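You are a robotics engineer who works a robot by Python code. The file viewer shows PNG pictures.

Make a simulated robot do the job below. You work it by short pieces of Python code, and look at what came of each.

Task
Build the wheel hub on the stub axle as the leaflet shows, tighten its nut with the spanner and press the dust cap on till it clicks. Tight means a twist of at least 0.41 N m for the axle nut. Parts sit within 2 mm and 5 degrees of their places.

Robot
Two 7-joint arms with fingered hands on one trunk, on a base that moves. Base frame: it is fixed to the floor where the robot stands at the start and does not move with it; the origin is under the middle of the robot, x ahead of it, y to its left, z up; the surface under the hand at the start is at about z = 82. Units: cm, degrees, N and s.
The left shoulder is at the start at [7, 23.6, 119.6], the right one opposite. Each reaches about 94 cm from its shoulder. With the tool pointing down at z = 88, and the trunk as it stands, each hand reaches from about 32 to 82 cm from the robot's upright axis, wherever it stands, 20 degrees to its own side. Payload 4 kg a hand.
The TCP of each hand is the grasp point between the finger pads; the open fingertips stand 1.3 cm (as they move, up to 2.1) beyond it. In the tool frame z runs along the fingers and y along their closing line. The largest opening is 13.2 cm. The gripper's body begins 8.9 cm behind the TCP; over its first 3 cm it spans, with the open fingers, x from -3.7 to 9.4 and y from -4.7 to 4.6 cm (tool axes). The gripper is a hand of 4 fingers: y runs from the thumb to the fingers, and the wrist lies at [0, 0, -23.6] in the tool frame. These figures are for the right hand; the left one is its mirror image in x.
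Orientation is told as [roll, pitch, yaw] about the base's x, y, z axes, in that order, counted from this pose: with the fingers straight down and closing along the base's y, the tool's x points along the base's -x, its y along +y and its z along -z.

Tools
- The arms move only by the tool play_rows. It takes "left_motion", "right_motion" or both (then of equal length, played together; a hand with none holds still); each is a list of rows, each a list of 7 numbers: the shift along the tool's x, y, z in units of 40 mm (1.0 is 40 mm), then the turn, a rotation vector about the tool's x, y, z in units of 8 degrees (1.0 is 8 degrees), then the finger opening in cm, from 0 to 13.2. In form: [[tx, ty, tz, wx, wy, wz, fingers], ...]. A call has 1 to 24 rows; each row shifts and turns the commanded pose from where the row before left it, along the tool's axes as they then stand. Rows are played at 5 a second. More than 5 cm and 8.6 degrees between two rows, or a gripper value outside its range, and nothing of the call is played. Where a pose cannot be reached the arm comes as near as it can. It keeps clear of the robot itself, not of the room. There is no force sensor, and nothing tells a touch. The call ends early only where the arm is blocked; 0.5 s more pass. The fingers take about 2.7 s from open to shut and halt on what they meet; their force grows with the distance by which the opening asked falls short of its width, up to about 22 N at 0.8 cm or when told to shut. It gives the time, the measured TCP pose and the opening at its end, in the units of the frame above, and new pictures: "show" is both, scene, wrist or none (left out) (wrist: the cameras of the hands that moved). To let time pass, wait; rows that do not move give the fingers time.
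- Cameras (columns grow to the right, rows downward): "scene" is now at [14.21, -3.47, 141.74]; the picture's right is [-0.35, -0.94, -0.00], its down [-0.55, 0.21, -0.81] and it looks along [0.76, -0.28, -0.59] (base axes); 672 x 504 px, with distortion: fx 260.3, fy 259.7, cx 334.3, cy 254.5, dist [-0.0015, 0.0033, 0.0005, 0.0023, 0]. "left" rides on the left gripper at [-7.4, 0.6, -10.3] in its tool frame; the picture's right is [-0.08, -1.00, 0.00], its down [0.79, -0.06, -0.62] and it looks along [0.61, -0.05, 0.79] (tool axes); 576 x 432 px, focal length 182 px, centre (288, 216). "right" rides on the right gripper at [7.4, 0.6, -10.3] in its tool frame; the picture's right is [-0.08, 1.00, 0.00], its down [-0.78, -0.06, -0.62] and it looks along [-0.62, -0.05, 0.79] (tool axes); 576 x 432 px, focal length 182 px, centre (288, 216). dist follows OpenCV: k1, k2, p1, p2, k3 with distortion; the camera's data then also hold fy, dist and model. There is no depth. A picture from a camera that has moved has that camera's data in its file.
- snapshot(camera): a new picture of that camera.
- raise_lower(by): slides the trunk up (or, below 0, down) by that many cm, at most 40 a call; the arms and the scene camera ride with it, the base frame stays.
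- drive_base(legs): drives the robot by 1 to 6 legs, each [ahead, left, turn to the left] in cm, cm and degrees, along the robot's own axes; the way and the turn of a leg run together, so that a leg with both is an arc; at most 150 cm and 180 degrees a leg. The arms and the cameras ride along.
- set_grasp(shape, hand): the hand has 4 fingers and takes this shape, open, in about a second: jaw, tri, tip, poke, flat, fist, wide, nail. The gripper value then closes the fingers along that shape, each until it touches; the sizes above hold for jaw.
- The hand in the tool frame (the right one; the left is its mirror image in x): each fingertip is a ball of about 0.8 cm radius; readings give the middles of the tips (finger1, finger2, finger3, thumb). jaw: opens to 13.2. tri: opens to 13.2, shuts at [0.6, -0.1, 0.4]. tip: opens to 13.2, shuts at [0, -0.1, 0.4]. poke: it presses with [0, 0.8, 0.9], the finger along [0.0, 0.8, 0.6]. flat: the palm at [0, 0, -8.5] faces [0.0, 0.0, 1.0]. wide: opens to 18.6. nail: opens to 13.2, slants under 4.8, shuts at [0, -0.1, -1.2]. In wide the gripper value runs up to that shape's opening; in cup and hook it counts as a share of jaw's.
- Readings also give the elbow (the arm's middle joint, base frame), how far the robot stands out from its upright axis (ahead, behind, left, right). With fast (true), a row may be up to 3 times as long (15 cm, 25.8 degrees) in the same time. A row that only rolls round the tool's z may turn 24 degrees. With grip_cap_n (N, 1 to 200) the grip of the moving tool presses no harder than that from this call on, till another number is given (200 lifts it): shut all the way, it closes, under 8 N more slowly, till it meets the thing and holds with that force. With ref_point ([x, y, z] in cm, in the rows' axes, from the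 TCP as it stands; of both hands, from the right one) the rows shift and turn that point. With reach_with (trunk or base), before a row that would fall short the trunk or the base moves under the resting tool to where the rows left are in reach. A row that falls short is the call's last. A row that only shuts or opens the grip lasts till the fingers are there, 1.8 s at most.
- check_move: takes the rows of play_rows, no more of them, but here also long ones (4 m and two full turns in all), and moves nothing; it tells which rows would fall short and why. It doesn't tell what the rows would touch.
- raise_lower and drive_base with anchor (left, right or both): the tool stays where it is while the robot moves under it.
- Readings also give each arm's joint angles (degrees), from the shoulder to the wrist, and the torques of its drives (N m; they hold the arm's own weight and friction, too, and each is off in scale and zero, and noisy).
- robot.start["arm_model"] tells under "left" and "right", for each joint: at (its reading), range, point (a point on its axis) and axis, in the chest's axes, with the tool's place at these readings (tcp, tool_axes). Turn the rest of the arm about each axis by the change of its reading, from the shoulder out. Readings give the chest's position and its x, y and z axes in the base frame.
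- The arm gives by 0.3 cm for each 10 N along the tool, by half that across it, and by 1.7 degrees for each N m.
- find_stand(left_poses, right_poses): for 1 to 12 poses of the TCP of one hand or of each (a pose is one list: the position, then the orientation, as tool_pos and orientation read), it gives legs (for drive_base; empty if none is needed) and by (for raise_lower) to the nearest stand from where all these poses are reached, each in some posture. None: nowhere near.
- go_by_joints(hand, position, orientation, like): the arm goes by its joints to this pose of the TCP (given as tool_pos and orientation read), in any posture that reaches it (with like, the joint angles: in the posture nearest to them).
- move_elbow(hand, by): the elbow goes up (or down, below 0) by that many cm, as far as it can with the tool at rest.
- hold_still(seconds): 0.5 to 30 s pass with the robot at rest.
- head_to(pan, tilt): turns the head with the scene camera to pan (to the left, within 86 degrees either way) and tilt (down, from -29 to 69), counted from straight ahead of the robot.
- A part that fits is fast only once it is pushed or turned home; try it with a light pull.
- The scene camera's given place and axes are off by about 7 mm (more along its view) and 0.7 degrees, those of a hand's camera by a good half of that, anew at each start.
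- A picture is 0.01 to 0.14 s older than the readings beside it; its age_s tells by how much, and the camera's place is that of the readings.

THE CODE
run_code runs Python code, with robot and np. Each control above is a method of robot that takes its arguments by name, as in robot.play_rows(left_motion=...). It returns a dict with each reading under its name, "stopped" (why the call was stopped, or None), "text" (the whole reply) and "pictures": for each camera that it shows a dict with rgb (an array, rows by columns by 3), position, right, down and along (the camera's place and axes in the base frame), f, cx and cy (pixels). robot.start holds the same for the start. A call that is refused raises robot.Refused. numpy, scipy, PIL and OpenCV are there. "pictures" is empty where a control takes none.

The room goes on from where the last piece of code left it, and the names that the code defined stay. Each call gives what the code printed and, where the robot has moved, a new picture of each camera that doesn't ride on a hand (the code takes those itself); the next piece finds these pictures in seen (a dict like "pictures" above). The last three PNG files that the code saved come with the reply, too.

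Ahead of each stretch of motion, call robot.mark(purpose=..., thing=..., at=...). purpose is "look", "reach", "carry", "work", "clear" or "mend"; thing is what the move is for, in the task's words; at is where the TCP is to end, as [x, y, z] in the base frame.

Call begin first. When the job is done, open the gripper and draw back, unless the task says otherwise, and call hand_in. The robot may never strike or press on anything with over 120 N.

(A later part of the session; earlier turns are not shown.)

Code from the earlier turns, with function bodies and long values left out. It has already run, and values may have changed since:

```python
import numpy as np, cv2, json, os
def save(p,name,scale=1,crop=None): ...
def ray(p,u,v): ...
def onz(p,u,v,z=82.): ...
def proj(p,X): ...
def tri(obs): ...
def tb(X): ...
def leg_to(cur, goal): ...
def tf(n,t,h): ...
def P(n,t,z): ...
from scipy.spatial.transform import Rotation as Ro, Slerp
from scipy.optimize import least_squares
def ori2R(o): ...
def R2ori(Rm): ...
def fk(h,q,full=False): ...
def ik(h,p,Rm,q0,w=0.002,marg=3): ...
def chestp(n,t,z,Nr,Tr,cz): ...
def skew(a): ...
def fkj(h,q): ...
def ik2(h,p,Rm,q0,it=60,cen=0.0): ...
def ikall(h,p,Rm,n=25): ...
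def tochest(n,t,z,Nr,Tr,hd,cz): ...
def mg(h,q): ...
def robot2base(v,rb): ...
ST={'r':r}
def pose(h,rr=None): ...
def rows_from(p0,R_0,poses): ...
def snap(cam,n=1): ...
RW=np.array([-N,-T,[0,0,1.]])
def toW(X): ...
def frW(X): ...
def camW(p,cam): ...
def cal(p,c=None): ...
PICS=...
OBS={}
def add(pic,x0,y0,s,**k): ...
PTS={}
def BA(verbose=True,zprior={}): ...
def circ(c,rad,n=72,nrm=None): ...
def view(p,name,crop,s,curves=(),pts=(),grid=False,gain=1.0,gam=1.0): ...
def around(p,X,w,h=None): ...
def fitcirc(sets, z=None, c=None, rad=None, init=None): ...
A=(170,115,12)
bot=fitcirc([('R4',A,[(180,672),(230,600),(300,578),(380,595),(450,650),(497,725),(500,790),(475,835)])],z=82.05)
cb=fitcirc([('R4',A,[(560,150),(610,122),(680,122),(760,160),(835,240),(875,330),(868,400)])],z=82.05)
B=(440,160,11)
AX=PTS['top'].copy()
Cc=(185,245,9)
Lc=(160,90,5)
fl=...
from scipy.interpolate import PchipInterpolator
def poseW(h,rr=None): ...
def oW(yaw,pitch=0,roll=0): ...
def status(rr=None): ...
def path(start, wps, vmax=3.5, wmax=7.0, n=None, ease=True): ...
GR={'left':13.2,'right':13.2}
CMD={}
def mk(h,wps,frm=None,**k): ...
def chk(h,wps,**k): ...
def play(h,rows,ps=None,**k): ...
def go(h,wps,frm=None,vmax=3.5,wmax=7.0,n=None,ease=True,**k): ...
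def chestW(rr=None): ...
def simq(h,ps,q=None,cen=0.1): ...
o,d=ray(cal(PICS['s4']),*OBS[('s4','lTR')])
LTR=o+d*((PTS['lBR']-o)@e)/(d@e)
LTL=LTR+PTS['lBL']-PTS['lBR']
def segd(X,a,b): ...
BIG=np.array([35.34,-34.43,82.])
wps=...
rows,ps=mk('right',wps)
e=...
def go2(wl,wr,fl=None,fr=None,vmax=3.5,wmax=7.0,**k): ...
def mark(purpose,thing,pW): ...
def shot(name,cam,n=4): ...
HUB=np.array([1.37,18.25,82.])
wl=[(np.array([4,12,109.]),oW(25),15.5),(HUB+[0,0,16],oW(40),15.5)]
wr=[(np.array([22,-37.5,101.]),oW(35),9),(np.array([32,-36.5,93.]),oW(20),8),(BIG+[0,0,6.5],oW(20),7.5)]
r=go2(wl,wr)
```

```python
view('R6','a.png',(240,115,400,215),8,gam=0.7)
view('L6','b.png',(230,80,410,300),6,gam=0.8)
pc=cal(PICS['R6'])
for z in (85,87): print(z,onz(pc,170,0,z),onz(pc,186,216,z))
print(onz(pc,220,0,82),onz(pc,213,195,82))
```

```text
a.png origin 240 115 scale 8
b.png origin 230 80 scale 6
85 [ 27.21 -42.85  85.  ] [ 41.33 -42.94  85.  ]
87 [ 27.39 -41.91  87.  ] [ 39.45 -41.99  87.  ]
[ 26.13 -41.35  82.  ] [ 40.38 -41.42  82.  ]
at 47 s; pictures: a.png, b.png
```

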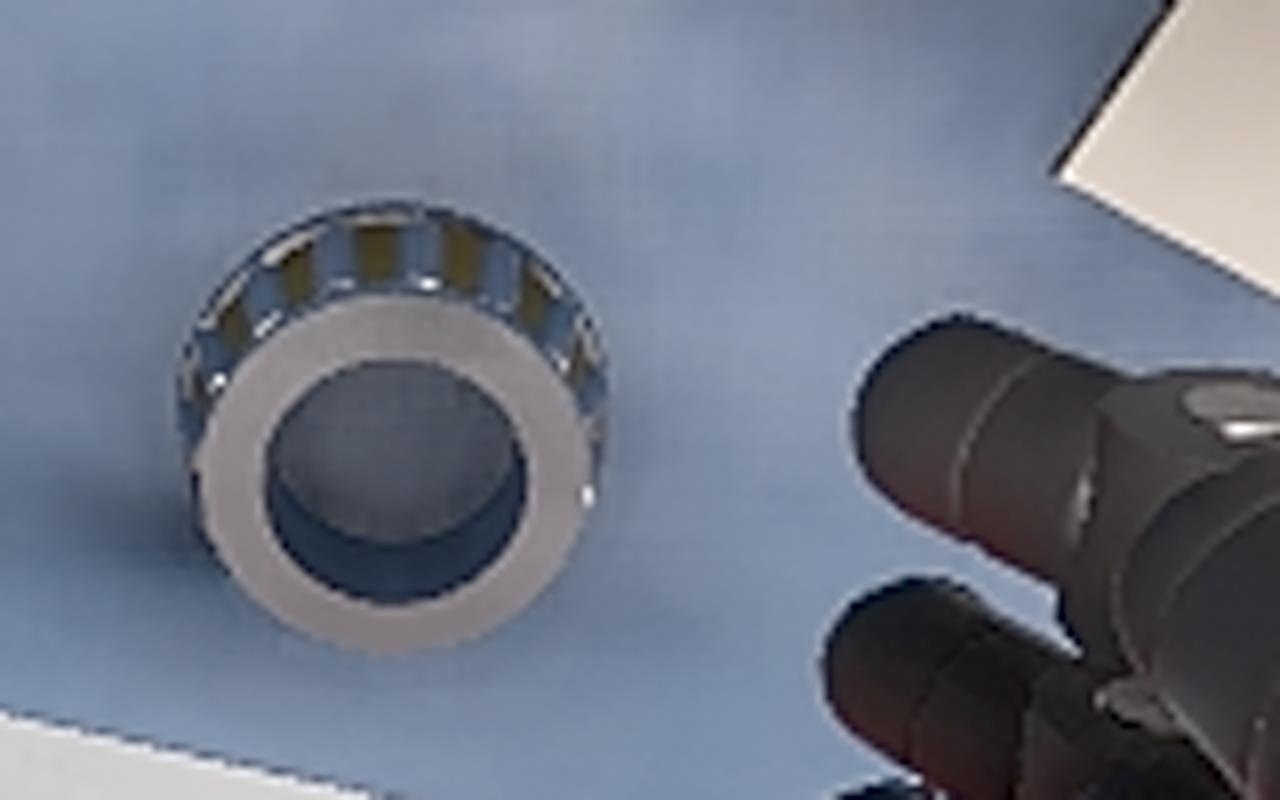

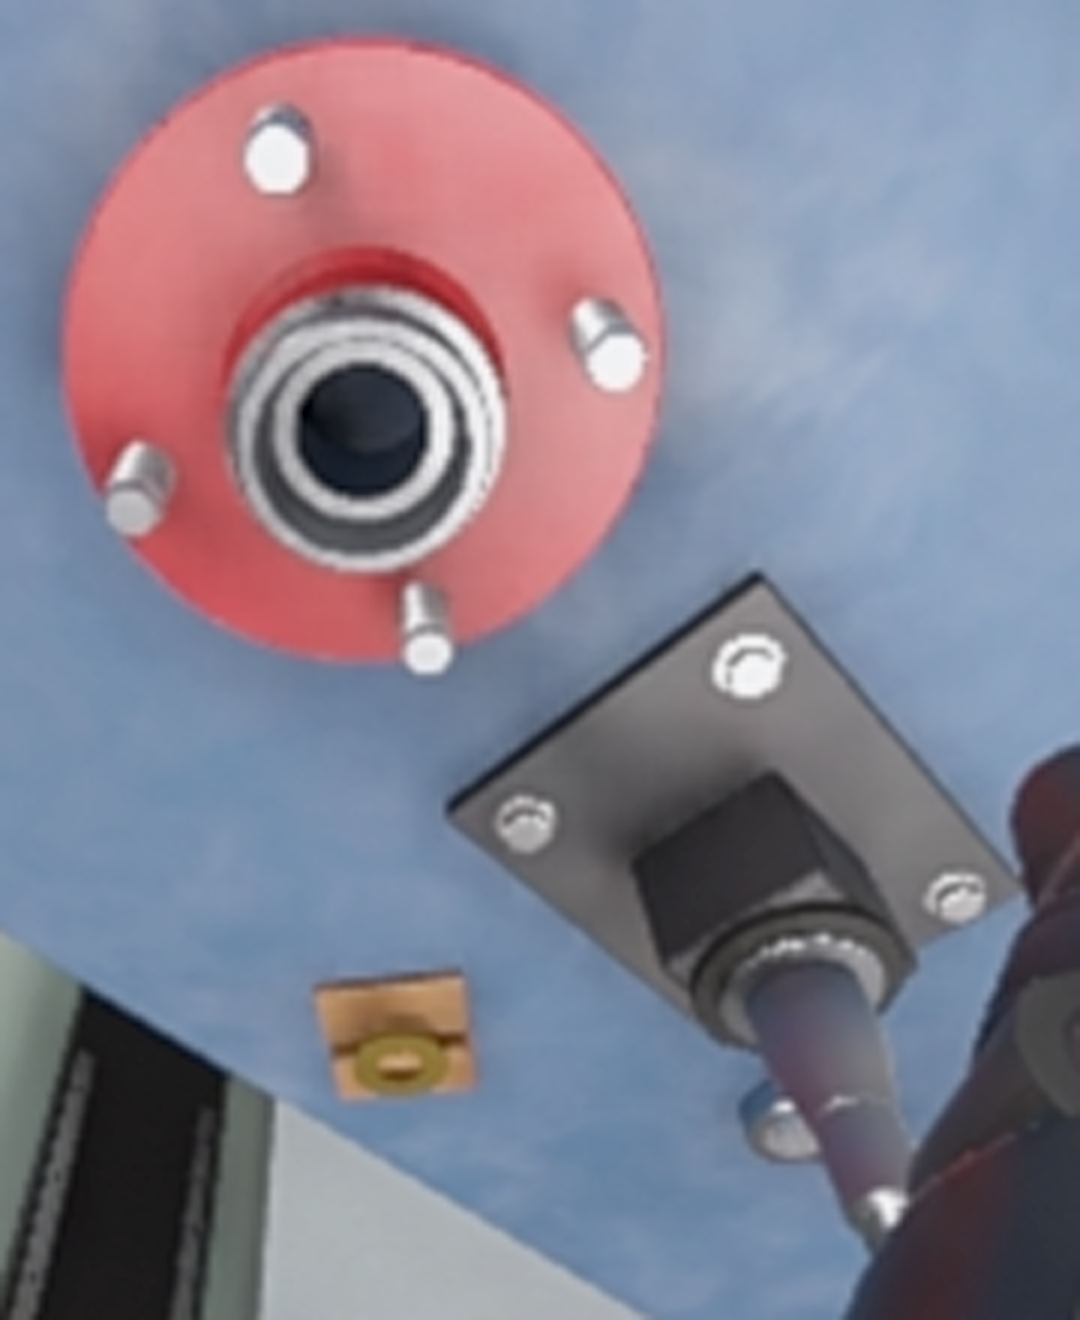

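```python
add('L6',230,80,6,pFL=(762,579),pNL=(449,813),pFR=(1022,887),bFL=(749,668),bNL=(526,826),bFR=(957,899),sL=(277,159),sF=(615,362),sN=(131,510),sR=(428,653),wL=(317,992),wF=(463,975),wN=(340,1101),wR=(478,1089),wash=(401,1064))
add('R6',240,115,8,bigc=(396,482),lbase=(1059,177));add('R4',170,115,12,bigc=(308,773),lbase=(812,812))
OBS.pop(('s5','nose'));OBS.pop(('L4','nose'))
add('s6',300,0,3,lTR=(400,337))
BA()
def balls(h,p,rr=None):
    rr=rr or ST['r'];P_,Rm=poseW(h,rr);pc=cal(PICS[p] if isinstance(p,str) else p);out=[]
    for t in rr[h+'_fingertips']:
        c=P_+Rm@np.array(t);d=c-pc['position'];out.append(circ(c,0.8,nrm=d/np.linalg.norm(d)))
    return out
Z=(240,115,8)
print(fitcirc([('R6',Z,[(265,485),(300,400),(396,360),(490,395),(528,480),(490,567),(392,605),(300,570)]),('R4',A,[(215,745),(235,705),(280,692),(345,715),(395,775),(395,825),(340,855),(265,835),(225,790)])],init=83.6))
print(fitcirc([('R6',Z,[(275,470),(320,525),(390,546),(460,528),(512,475)]),('R4',A,[(247,720),(275,770),(325,805),(370,812)])],init=82,rad=1.45))
view('R6','a.png',(190,140,400,260),6,balls('right','R6'),gam=0.7)
view('L6','b.png',(90,130,460,260),3,balls('left','L6'),gam=0.7)
```

```text
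{'scene': array([-0.19, -0.08,  0.86,  0.33, -0.33,  0.51]), 'left': array([ 0.08,  0.28,  0.17, -0.13, -0.2 , -0.2 ]), 'right': array([-0.01,  0.13,  0.2 ,  0.15, -0.03, -0.  ])}
bFL [ 3.2   5.8  83.12] sd [0.16 0.18 0.29] {'s5': 0.1, 'L4': 0.2, 'L6': 0.1}
bFR [ 3.14 -5.77 83.15] sd [0.16 0.19 0.28] {'s5': 0.4, 'L4': 0.2, 'L6': 0.2}
bNL [-4.45  5.84 83.07] sd [0.15 0.18 0.29] {'s5': 0.4, 'L4': 0.1, 'L6': 0.2}
bNR [-4.54 -5.7  83.09] sd [0.14 0.18 0.28] {'s5': 0.1, 'L4': 0.6, 'R4': 0.3}
bigc [ 35.23 -34.29  83.77] sd [0.44 0.26 0.81] {'R6': 0.0, 'R4': 0.0}
cap [ 25.62 -34.62  85.27] sd [0.4  0.25 0.64] {'s5': 0.6, 'R4': 0.3}
lBL [17.76 16.15 82.49] sd [0.2  0.21 0.34] {'s5': 0.3, 'L4': 0.3, 's4': 0.2}
lBR [ 11.73 -25.49  82.49] sd [0.16 0.2  0.33] {'s5': 0.5, 'L4': 0.6, 'R4': 0.7, 's4': 0.2}
lTR [ 26.97 -27.96 108.12] sd [2.28 0.92 1.49] {'s4': 0.1, 's5': 0.4, 's6': 0.4}
lbase [ 30.64 -28.07  82.01] sd [0.19 0.33 0.5 ] {'R6': 0.0, 'R4': 0.0}
nut [-16.24 -30.14  82.73] sd [0.17 0.25 0.41] {'s5': 0.2, 'L4': 0.4}
pFL [ 4.8   7.41 82.62] sd [0.17 0.19 0.3 ] {'s5': 0.4, 'L4': 0.7, 'L6': 0.3}
pFR [ 4.74 -7.49 82.56] sd [0.16 0.2  0.28] {'s5': 0.0, 'L4': 0.1, 'L6': 0.0}
pNL [-5.98  7.44 82.56] sd [0.15 0.17 0.29] {'s5': 0.2, 'L4': 0.3, 'L6': 0.1}
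pNR [-6.14 -7.37 82.6 ] sd [0.14 0.18 0.28] {'s5': 0.0, 'L4': 0.3, 'R4': 0.1}
ring [ -6.66 -12.76  83.25] sd [0.14 0.18 0.28] {'s5': 0.5, 'L4': 0.7, 'R4': 0.5}
sF [ 5.6  15.99 87.06] sd [0.17 0.18 0.29] {'s5': 0.1, 'L4': 0.2, 'L6': 0.1}
sL [ 3.6  22.68 87.07] sd [0.17 0.17 0.32] {'s5': 0.1, 'L4': 0.2, 'L6': 0.1}
sN [-3.05 20.64 87.05] sd [0.16 0.17 0.3 ] {'s5': 0.4, 'L4': 0.1, 'L6': 0.3}
sR [-1.07 13.95 87.03] sd [0.16 0.17 0.28] {'s5': 0.3, 'L4': 0.6, 'L6': 0.3}
top [-0.69 -0.02 97.07] sd [0.15 0.17 0.24] {'s5': 0.3, 'L4': 0.3, 'R4': 0.2}
wF [-10.63   1.68  82.23] sd [0.14 0.17 0.28] {'s5': 0.1, 'L4': 0.1, 'R4': 0.2, 'L6': 0.4}
wL [-14.69   4.71  82.41] sd [0.14 0.17 0.29] {'s5': 0.2, 'L4': 0.2, 'R4': 0.4, 'L6': 0.5}
wN [-18.17  -0.08  82.34] sd [0.14 0.17 0.28] {'s5': 0.3, 'L4': 0.5, 'R4': 0.4, 'L6': 0.9}
wR [-14.08  -3.12  82.17] sd [0.14 0.17 0.28] {'s5': 0.6, 'L4': 0.4, 'R4': 0.7, 'L6': 1.0}
wash [-14.42   0.82  83.39] sd [0.14 0.17 0.27] {'s5': 0.3, 'L4': 0.3, 'R4': 0.2, 'L6': 0.2}
(array([ 35.33, -34.26,  83.73,   1.47]), 0.018)
(array([ 35.32, -34.3 ,  82.32,   1.45]), 0.041)
a.png origin 190 140 scale 6
b.png origin 90 130 scale 3
at 47 s; pictures: a.png, b.png
```

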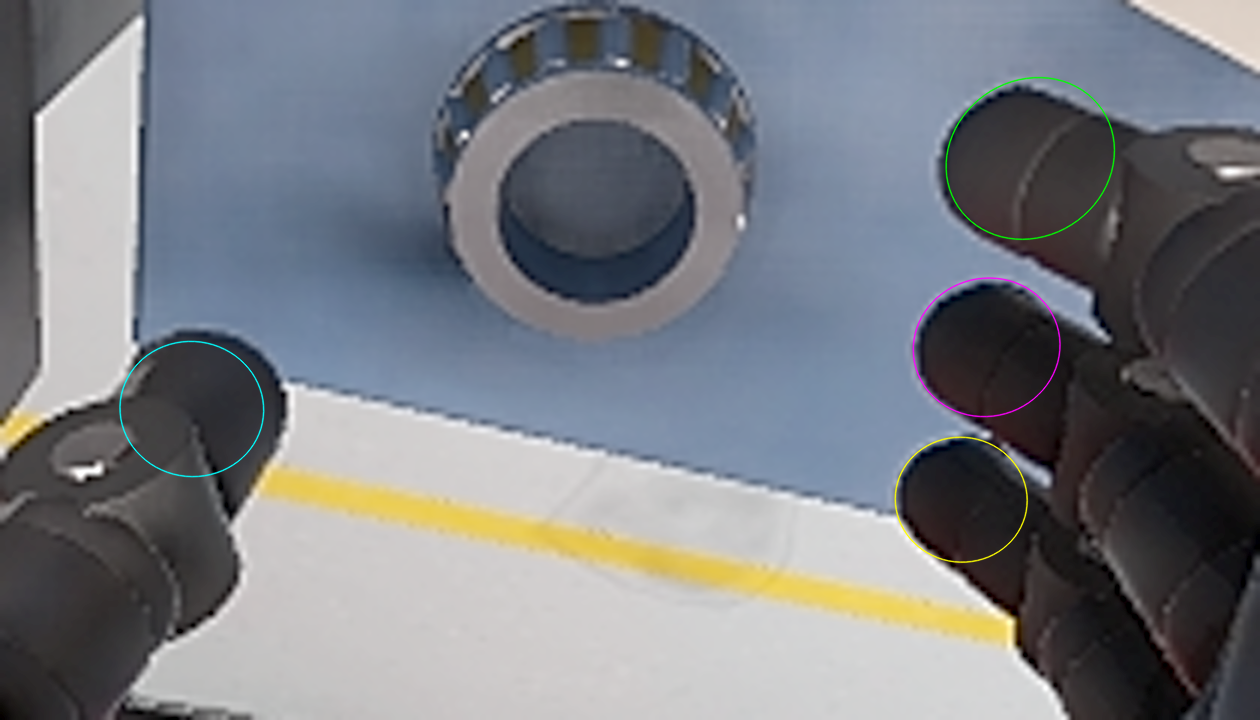

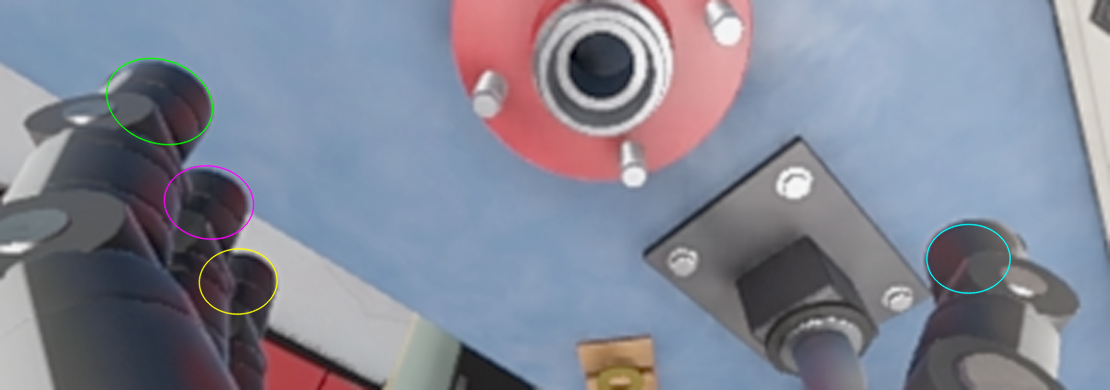

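```python
BIG=np.array([35.33,-34.28,82.])
mark('reach','inner bearing',BIG+[0,0,1.48])
r=go('right',[(BIG+[0,0,4.2],oW(33),6.9),(BIG+[0,0,1.48],oW(35),6.8)],vmax=1.5,wmax=5);status()
if r['stopped'] is None and np.linalg.norm(poseW('right')[0]-BIG-[0,0,1.48])<0.25:
    r=play('right',[[0,0,0,0,0,0,0]],grip_cap_n=12);status();print(r['right_fingertips'],r['right_joint torques'])
shot('R7','right');view('R7','a.png',(190,140,400,280),6,balls('right','R7')+[circ(BIG+[0,0,1.7],2.15),circ(BIG+[0,0,1.7],1.45)],gam=0.7)
```

```text
left [ 1.33 18.64 97.99] [ 0.5  0.1 40.1] gap 15.27 q [134.6, 38.5, -126.3, 127.6, -65.2, 23.2, -64.7] elbow [-15.74  40.38 138.99]
right [ 35.5  -34.29  83.36] [ 0.3 -0.1 35.2] gap 6.79 q [95.5, 22.0, -132.2, 37.2, -67.2, 34.4, -7.0] elbow [  6.03 -35.08 120.95]
base [-38.6   -6.07] 7.8 chest z 119.93 t 48.6 stopped None
left [ 1.31 18.66 98.02] [ 0.3  0.1 40. ] gap 15.27 q [134.7, 38.5, -126.3, 127.6, -65.2, 23.2, -64.7] elbow [-15.89  40.45 138.66]
right [ 35.35 -34.32  83.49] [ 0.3  0.  35.2] gap 5.36 q [95.4, 21.9, -132.3, 37.0, -67.2, 34.6, -7.0] elbow [  5.76 -34.94 120.89]
base [-38.6   -6.06] 7.8 chest z 119.92 t 49.5 stopped None
[[2.29, 3.38, 0.47], [-0.06, 3.39, 0.5], [-2.33, 4.26, 0.55], [0.03, -3.54, 0.38]] [22.18, -0.61, 3.19, -6.61, -0.11, -0.26, 0.09]
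a.png origin 190 140 scale 6
at 50 s; pictures: scene, a.png
```

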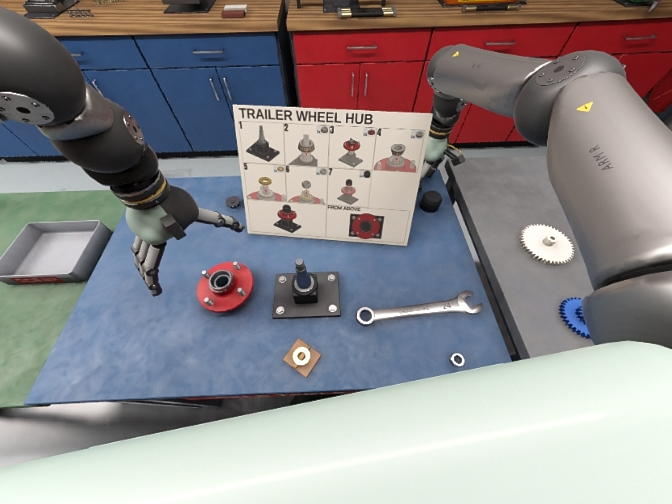

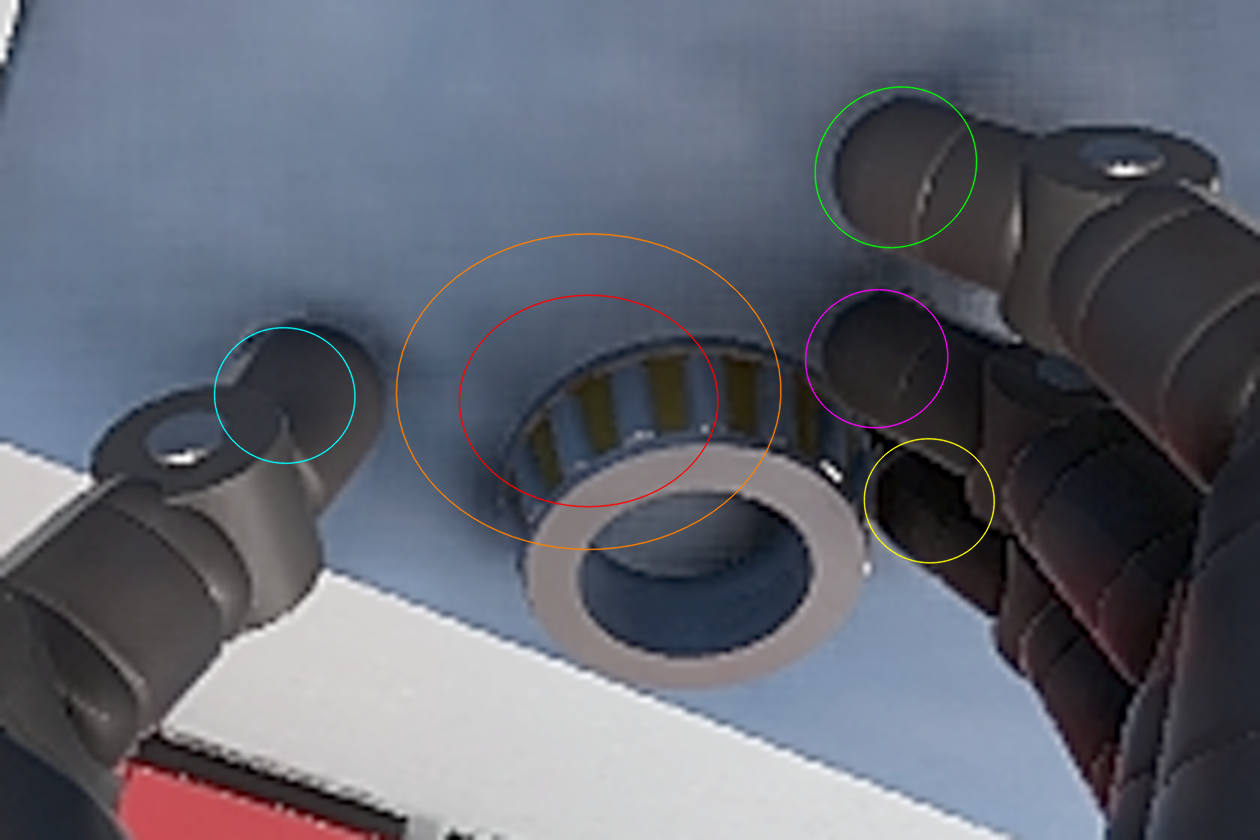

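```python
Z=(190,140,6)
b=fitcirc([('R7',Z,[(581,575),(610,518),(700,491),(785,515),(812,568),(775,632),(685,658),(605,630)])],z=83.72);print(b)
print(fitcirc([('R7',Z,[(526,570),(570,485),(700,443),(825,480),(866,565),(815,652),(690,689),(565,650)])],z=83.72))
print(fitcirc([('R7',Z,[(505,460),(560,385),(690,338),(800,362)])],rad=2.6,z=82.05))
P_,Rm=poseW('right');print(Rm.T@(np.r_[b[0][:3]]-P_))
shot('R8','right',1);view('R8','a.png',(0,0,576,432),2,gam=0.7)
shot('s8','scene',3);view('s8','b.png',(390,120,490,230),8,[circ(BIG+[0,0,1.7],2.15)],gam=0.7)
print(robot.check_move(right_motion=[[0,0,0,0,0,0,0]])['text'])
```

```text
(array([ 36.91, -31.76,  83.72,   1.48]), 0.016)
(array([ 36.89, -31.77,  83.72,   2.16]), 0.021)
(array([ 36.94, -31.71,  82.05,   2.6 ]), 0.009)
[-2.75  1.2  -0.22]
a.png origin 0 0 scale 2
b.png origin 390 120 scale 8
every row is in reach
right fingertips at the last pose, as now bent (base frame): [[72.8, -3.1, 83.0], [70.5, -3.3, 83.0], [68.3, -4.4, 83.0], [69.7, 3.5, 83.1]]
at 50 s; pictures: scene, a.png, b.png
```

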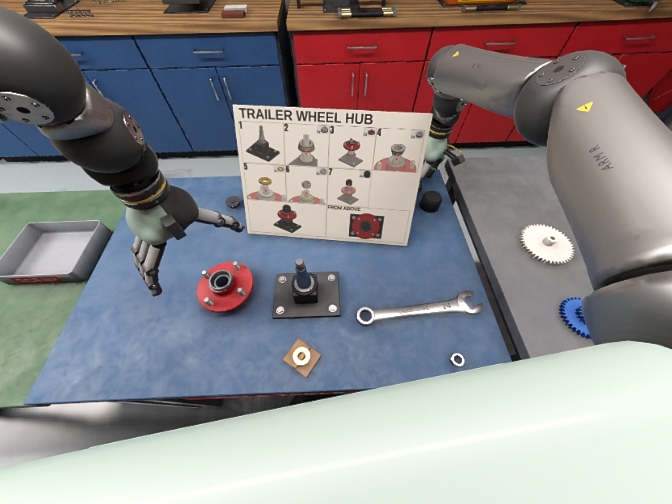

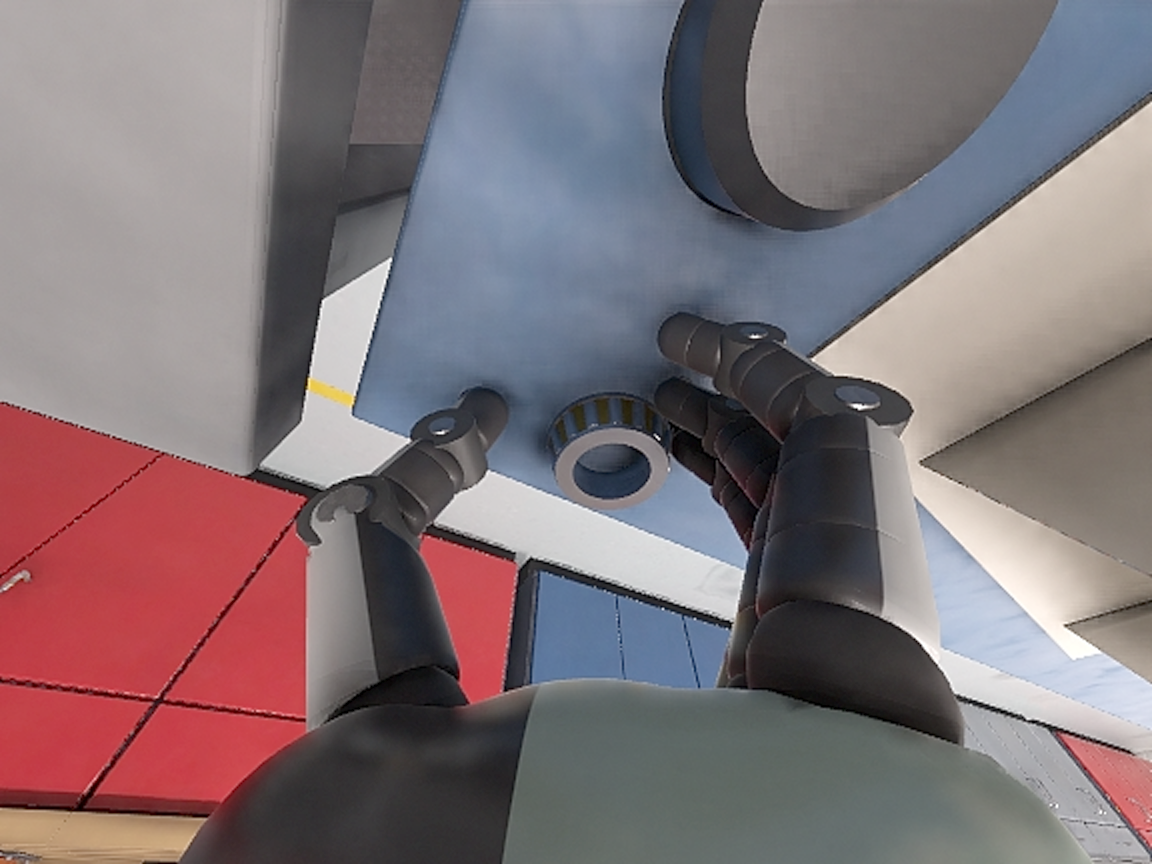

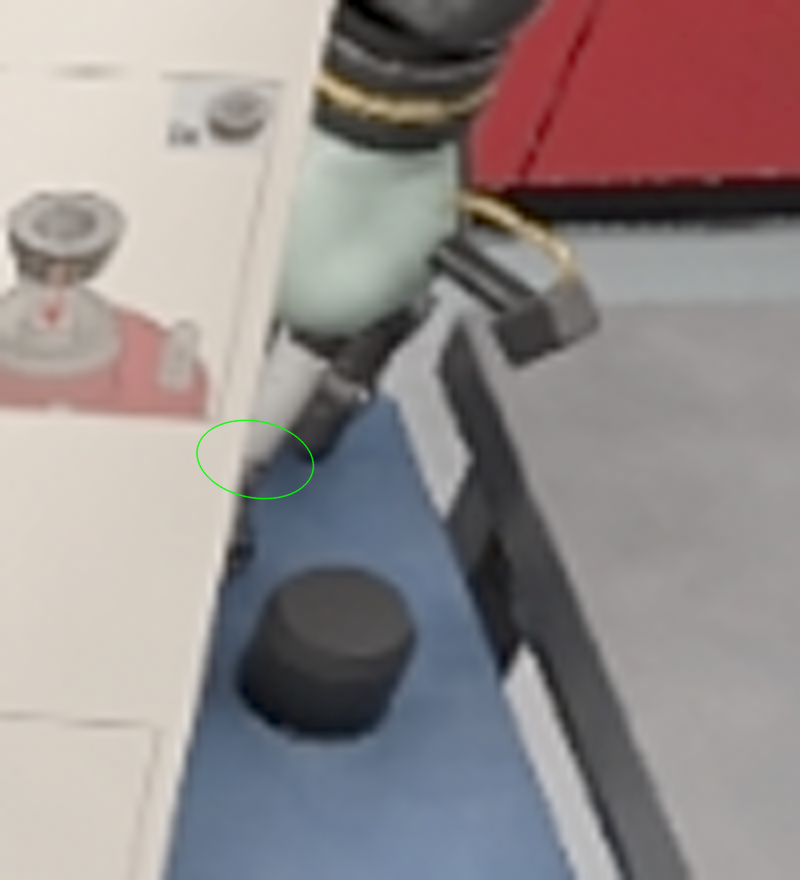

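```python
BIG=np.array([36.91,-31.75,82.])
o,d=ray(cal(PICS['s6']),*OBS[('s6','lTR')]);e=PTS['lBL']-PTS['lBR'];e/=np.linalg.norm(e)
LTR=o+d*((PTS['lBR']-o)@e)/(d@e);LTL=LTR+PTS['lBL']-PTS['lBR'];print('leaflet top',LTR,LTL)
def armpts(h,rr=None):
    rr=rr or ST['r'];c,Rc=chestW(rr);return fkj(h,np.array(rr[h+'_joint angles']))[3]@Rc.T+c
def edge_d(pts,tcp):
    E=[LTR+(LTL-LTR)*t for t in np.linspace(0,1,85)]
    return round(min(min(segd(X,pts[3],pts[4]),segd(X,pts[4],pts[5]),segd(X,pts[5],tcp)) for X in E),1)
pts=armpts('right');print(pts[3:6],edge_d(pts,poseW('right')[0]))
wps=[(BIG+[0,0,1.55],oW(28),8)]
rows,ps=mk('right',wps)
for (q,e,p_),pp in zip(simq('right',ps,cen=0),ps): print(pp[0],np.round(q),round(e,2),p_[3],p_[4],edge_d(p_,pp[0]))
chk('right',wps)
m=pts[3]+(pts[4]-pts[3])*0.75;ax=(pts[4]-pts[3])/np.linalg.norm(pts[4]-pts[3])
view('s8','b.png',(390,20,600,170),6,[circ(pts[3]+(pts[4]-pts[3])*t,4.5,nrm=ax) for t in(.25,.5,.75,1)],pts=[LTR,pts[3],pts[4],pts[5]],gam=0.8)
```

```text
leaflet top [ 26.13 -27.58 108.69] [ 32.16  14.06 108.7 ]
[[  6.17 -34.75 120.97]
 [ 33.07 -30.26 113.81]
 [ 35.17 -34.19 107.35]] 7.6
[ 36.13 -33.04  83.52] [  93.   17. -136.   29.  -67.   40.   -5.] 0.01 [  6.58 -31.85 119.44] [ 33.87 -28.57 113.16] 6.3
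[ 36.91 -31.75  83.55] [  91.   12. -142.   22.  -66.   47.    0.] 0.01 [  6.68 -29.35 118.14] [ 34.19 -26.69 112.54] 5.4
2 rows
every row is in reach
right fingertips at the last pose, as now bent (base frame): [[69.8, -4.9, 83.0], [67.5, -4.9, 83.0], [65.2, -5.7, 83.0], [67.5, 2.0, 83.2]]
b.png origin 390 20 scale 6
at 50 s; pictures: scene, b.png
```

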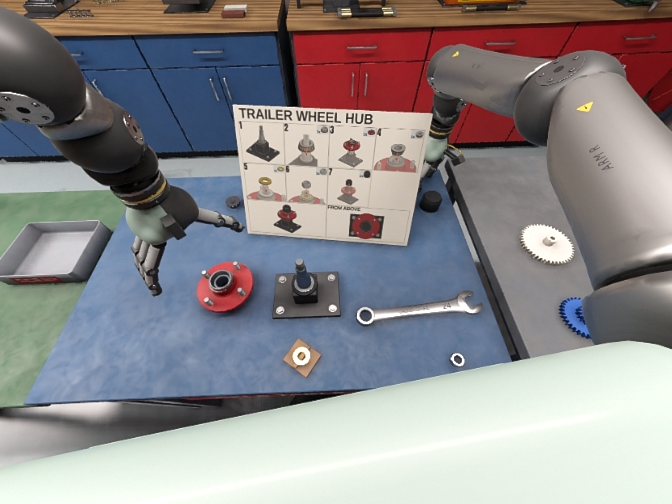

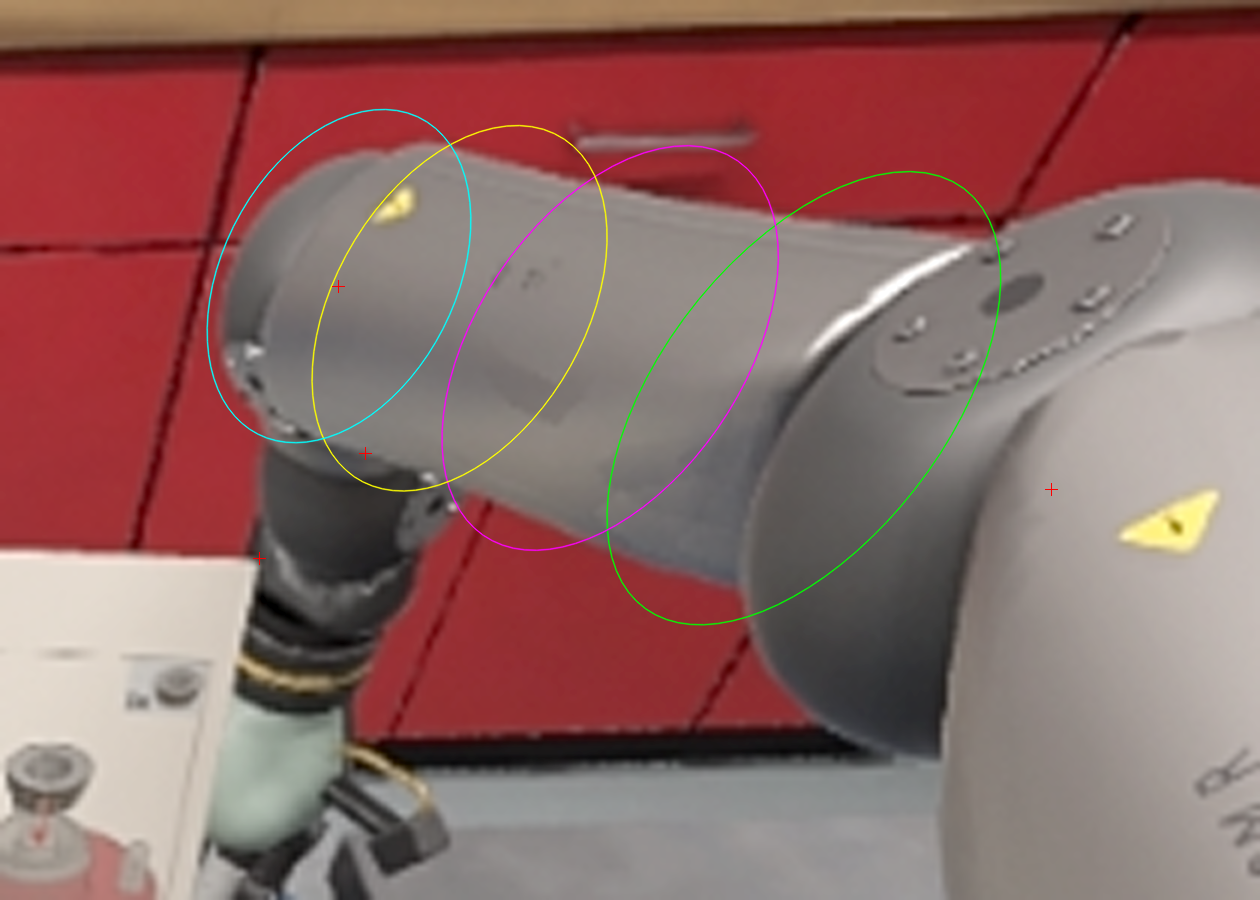

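```python
mark('mend','inner bearing',BIG+[0,0,1.55])
p,Rm=poseW('right')
ps=[(p+[0,0,0.15],Rm,7.8),(p+[0,0,0.3],Rm,7.8)]
ps+=path((ps[-1][0],Rm,7.8),[(BIG+[0,0,1.55],oW(30),7.2)],vmax=1.0)
r=play('right',rows_from(p,Rm,ps),ps);status();print(r['right_fingertips'],edge_d(armpts('right'),poseW('right')[0]))
shot('R9','right');view('R9','a.png',(190,140,400,280),6,balls('right','R9')+[circ(BIG+[0,0,1.72],2.15),circ(BIG+[0,0,1.72],1.47)],gam=0.7)
```

```text
left [ 1.33 18.67 98.01] [ 0.3  0.1 40. ] gap 15.27 q [134.7, 38.6, -126.2, 127.6, -65.2, 23.2, -64.7] elbow [-15.89  40.45 138.66]
right [ 37.   -31.7   83.66] [-0.4  0.2 30. ] gap 7.0 q [92.2, 13.4, -139.0, 24.7, -67.0, 43.6, -2.3] elbow [  6.62 -30.18 118.87]
base [-38.6   -6.07] 7.8 chest z 119.92 t 51.2 stopped None
[[2.32, 4.37, 0.49], [-0.08, 4.27, 0.56], [-2.29, 4.31, 0.54], [-0.02, -4.36, 0.41]] 6.1
a.png origin 190 140 scale 6
at 51 s; pictures: scene, a.png
```

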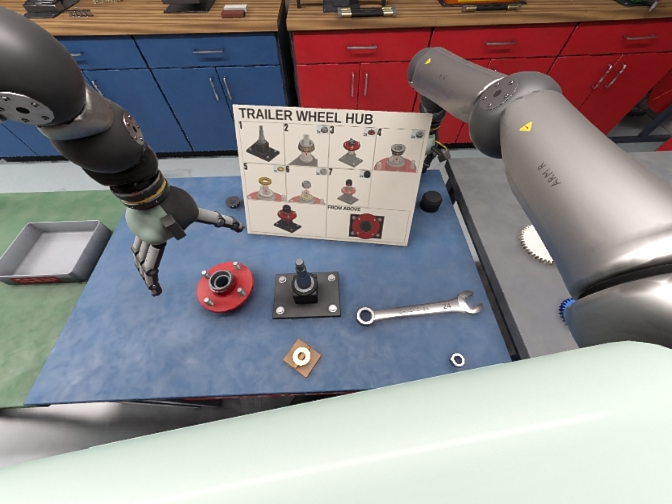

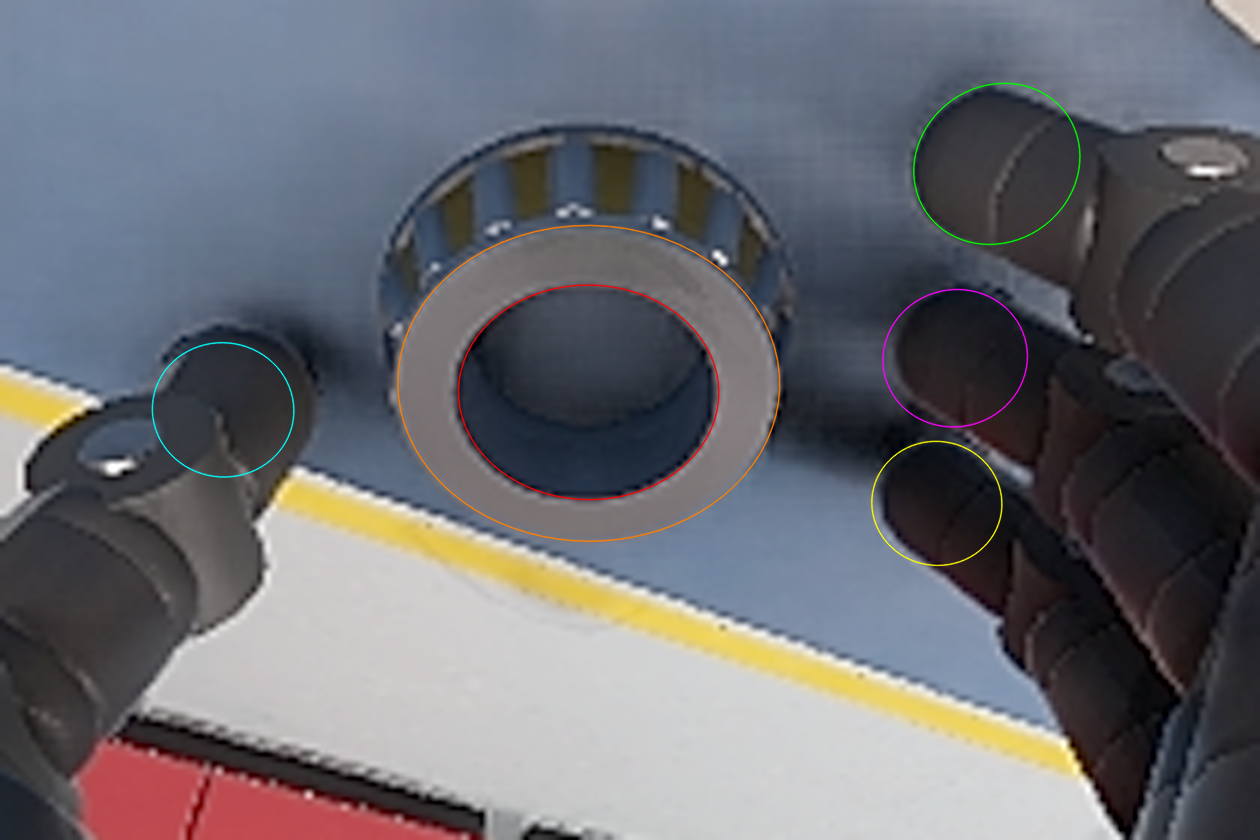

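```python
mark('reach','inner bearing',BIG+[0,0,1.5])
p,Rm=poseW('right')
r=play('right',[[0,0,0.12/4,0,0,0,6.2],[0,0,0,0,0,0,0],[0,0,0,0,0,0,0]],grip_cap_n=12);status();print(r['right_fingertips'])
shot('R10','right');view('R10','a.png',(190,140,400,280),6,balls('right','R10')+[circ(BIG+[0,0,1.72],2.15),circ(BIG+[0,0,1.72],1.47)],gam=0.7)
```

```text
left [ 1.33 18.65 98.01] [ 0.3  0.1 40. ] gap 15.27 q [134.7, 38.6, -126.2, 127.6, -65.2, 23.2, -64.7] elbow [-15.89  40.45 138.66]
right [ 36.94 -32.02  83.43] [-0.4  0.2 29.9] gap 3.67 q [92.2, 13.8, -138.4, 25.1, -67.1, 42.9, -2.5] elbow [  6.67 -30.33 119.11]
base [-38.6   -6.07] 7.8 chest z 119.92 t 54.1 stopped None
[[2.36, 1.88, 0.4], [0.02, 2.98, 0.46], [-2.25, 2.02, 0.46], [-0.06, -3.1, 0.44]]
a.png origin 190 140 scale 6
at 54 s; pictures: scene, a.png
```

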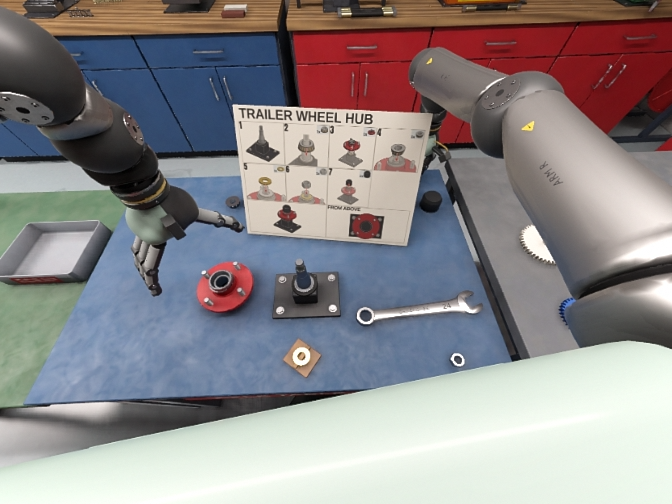

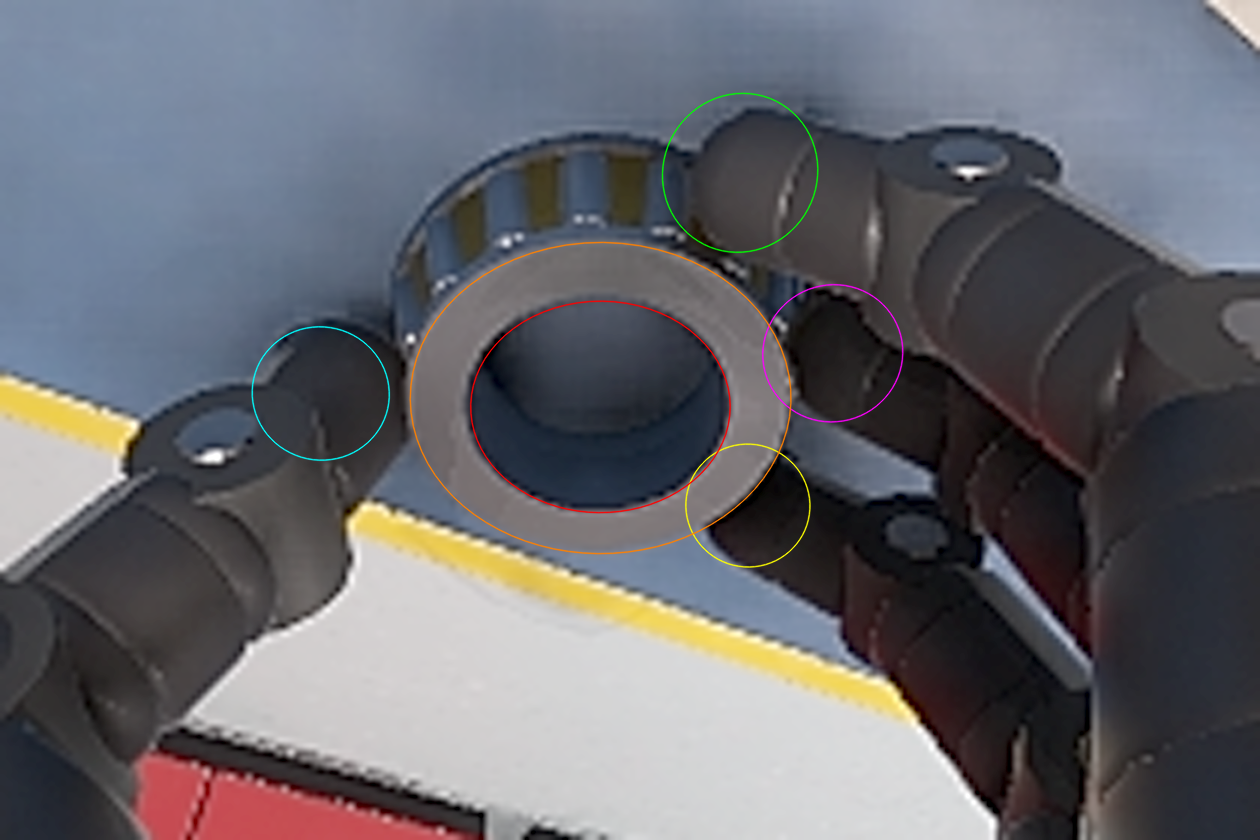

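```python
def handsph(h,p,Rm,g):
    sx=1 if h=='right' else -1;t=g/2+0.8;S=[]
    for x in(-2.3,0,2.3): S+=[(x,t,.5,.9),(x,min(t+2,max(7.2,t)),-2,1.1),(x,max(7.0,t-1),-5,1.3),(x,5.5,-7,1.2),(x,3.8,-9,1.3)]
    S+=[(0,-t-.15,.3,1),(0,-min(t+2,max(7.3,t)),-2,1.2),(0,-max(7.1,t-1),-5,1.4),(0,-5.5,-7,1.3),(0,0,-11,4.9),(0,0,-17,4),(0,0,-23.6,4.2),(sx*7.9,.6,-10.8,2.3)]
    S=np.array(S);return p+S[:,:3]@Rm.T,S[:,3]
def leafd(C,rad):
    a=PTS['lBR'];e1=PTS['lBL']-a;e2=LTR-a
    s=np.clip((C-a)@e1/(e1@e1),0,1);t=np.clip((C-a)@e2/(e2@e2),0,1)
    return float(np.min(np.linalg.norm(C-a-np.outer(s,e1)-np.outer(t,e2),axis=1)-rad))
def preview(h,wps,g=None,**k):
    rows,ps=mk(h,wps,**k)
    for (q,e,p_),pp in zip(simq(h,ps),ps):
        C,rad=handsph(h,pp[0],pp[1],pp[2] if g is None else g);F=np.array([p_[3]+(p_[4]-p_[3])*t for t in np.linspace(0,1,15)])
        print(pp[0],np.round(q),'err',round(e,2),'leaflet hand',round(leafd(C,rad),1),'arm',round(leafd(F,4.2),1))
AX=PTS['top'].copy()
p,Rm=poseW('right')
wps=[(p+[-0.2,-0.3,3],oW(30),0),(np.array([33,-38.5,91.]),oW(33),0),(np.array([22,-39.5,97.]),oW(35),0),(np.array([10,-33,100.]),oW(35),0),(np.array([1.5,-12,101.5]),oW(32),0),(np.r_[AX[:2],100.3],oW(30),0)]
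preview('right',wps,g=4.5);chk('right',wps)
```

```text
[ 36.9  -32.08  84.83] [  93.   13. -141.   25.  -67.   46.   -2.] err 0.0 leaflet hand 7.4 arm 2.5
[ 36.59 -32.64  87.09] [  96.   15. -138.   27.  -70.   44.   -5.] err 0.0 leaflet hand 7.6 arm 4.9
[ 35.47 -35.22  88.86] [  99.   22. -131.   33.  -75.   36.  -10.] err 0.0 leaflet hand 8.4 arm 7.8
[ 33.77 -37.98  90.35] [ 102.   29. -126.   43.  -77.   29.  -11.] err 0.0 leaflet hand 9.0 arm 10.7
[ 31.83 -38.75  91.93] [ 106.   35. -124.   53.  -78.   25.   -9.] err 0.0 leaflet hand 7.9 arm 12.5
[ 29.24 -39.11  93.61] [ 111.   41. -124.   64.  -79.   23.   -5.] err 0.0 leaflet hand 6.3 arm 14.0
[ 26.27 -39.36  95.2 ] [ 116.   46. -125.   75.  -79.   21.   -1.] err 0.0 leaflet hand 4.5 arm 15.7
[ 23.26 -39.49  96.53] [ 121.   50. -127.   84.  -80.   20.    3.] err 0.0 leaflet hand 4.2 arm 17.5
[ 20.45 -39.34  97.5 ] [ 125.   54. -128.   92.  -81.   20.    6.] err 0.0 leaflet hand 5.3 arm 19.1
[ 17.46 -38.36  98.33] [ 130.   56. -129.  100.  -82.   20.   11.] err 0.0 leaflet hand 6.5 arm 20.7
[ 14.51 -36.74  99.05] [ 134.   58. -130.  108.  -82.   20.   17.] err 0.0 leaflet hand 7.3 arm 22.3
[ 11.88 -34.8   99.62] [ 136.   58. -129.  115.  -82.   21.   23.] err 0.0 leaflet hand 8.1 arm 23.9
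[  9.86 -32.84 100.03] [ 137.   58. -128.  120.  -81.   22.   29.] err 0.0 leaflet hand 9.2 arm 25.3
[  8.27 -30.67 100.35] [ 138.   57. -127.  124.  -80.   23.   35.] err 0.0 leaflet hand 10.4 arm 26.5
[  6.83 -28.08 100.65] [ 137.   54. -125.  128.  -78.   24.   42.] err 0.0 leaflet hand 11.1 arm 27.7
[  5.54 -25.18 100.92] [ 137.   50. -122.  130.  -76.   25.   49.] err 0.0 leaflet hand 11.7 arm 29.1
[  4.38 -22.07 101.15] [ 135.   46. -119.  132.  -74.   26.   56.] err 0.0 leaflet hand 12.8 arm 30.4
[  3.35 -18.86 101.33] [ 134.   41. -116.  132.  -72.   27.   63.] err 0.0 leaflet hand 14.1 arm 31.6
[  2.43 -15.64 101.45] [ 133.   36. -114.  132.  -69.   27.   69.] err 0.0 leaflet hand 15.4 arm 32.7
[  1.63 -12.54 101.5 ] [ 132.   31. -111.  131.  -68.   28.   74.] err 0.0 leaflet hand 16.5 arm 33.6
[  0.92  -9.53 101.43] [ 131.   26. -110.  129.  -66.   28.   78.] err 0.0 leaflet hand 17.5 arm 34.4
[  0.3   -6.49 101.18] [ 130.   21. -108.  126.  -65.   28.   82.] err 0.0 leaflet hand 18.3 arm 35.0
[ -0.24  -3.41 100.8 ] [ 129.   16. -107.  123.  -64.   28.   85.] err 0.0 leaflet hand 19.0 arm 35.5
[ -0.57  -1.01 100.45] [ 128.   12. -107.  120.  -63.   28.   87.] err 0.0 leaflet hand 19.5 arm 35.7
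[ -0.69  -0.02 100.3 ] [ 128.   10. -107.  119.  -63.   28.   88.] err 0.0 leaflet hand 19.6 arm 35.8
25 rows
every row is in reach
right fingertips at the last pose, as now bent (base frame): [[87.9, -49.3, 99.7], [85.6, -50.5, 99.7], [83.3, -49.6, 99.8], [85.4, -44.4, 99.8]]
at 54 s; pictures: scene
```

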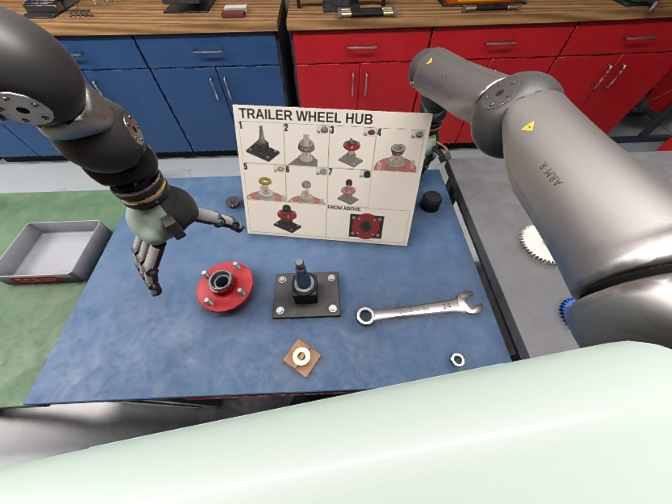

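```python
wps[2]=(np.array([22,-39,96.5]),oW(35),0);wps[3]=(np.array([11,-31,99.5]),oW(35),0)
mark('carry','inner bearing',wps[-1][0])
r=go('right',wps,vmax=3.7);status();print(r['right_fingertips'])
shot('R11','right');shot('s11','scene');shot('L11','left')
view('R11','a.png',(130,60,450,300),4,[circ(AX,.71),circ(np.r_[AX[:2],88.45],2.11)],gam=0.7)
view('L11','b.png',(0,0,576,432),2,gam=0.8)
```

```text
left [ 1.21 18.66 98.21] [ 0.3  0.1 40. ] gap 15.27 q [135.0, 38.5, -126.1, 127.4, -65.4, 23.8, -64.9] elbow [-15.76  40.27 138.55]
right [ -0.8    0.04 100.22] [ 0.2  0.  30.2] gap 3.55 q [127.8, 10.4, -105.3, 119.2, -64.0, 28.2, 88.0] elbow [ -0.22 -28.27 140.18]
base [-38.6   -6.06] 7.8 chest z 119.47 t 59.8 stopped None
[[2.26, 1.75, 0.47], [0.02, 2.98, 0.46], [-2.25, 2.02, 0.46], [0.07, -3.03, 0.38]]
a.png origin 130 60 scale 4
b.png origin 0 0 scale 2
at 60 s; pictures: scene, a.png, b.png
```

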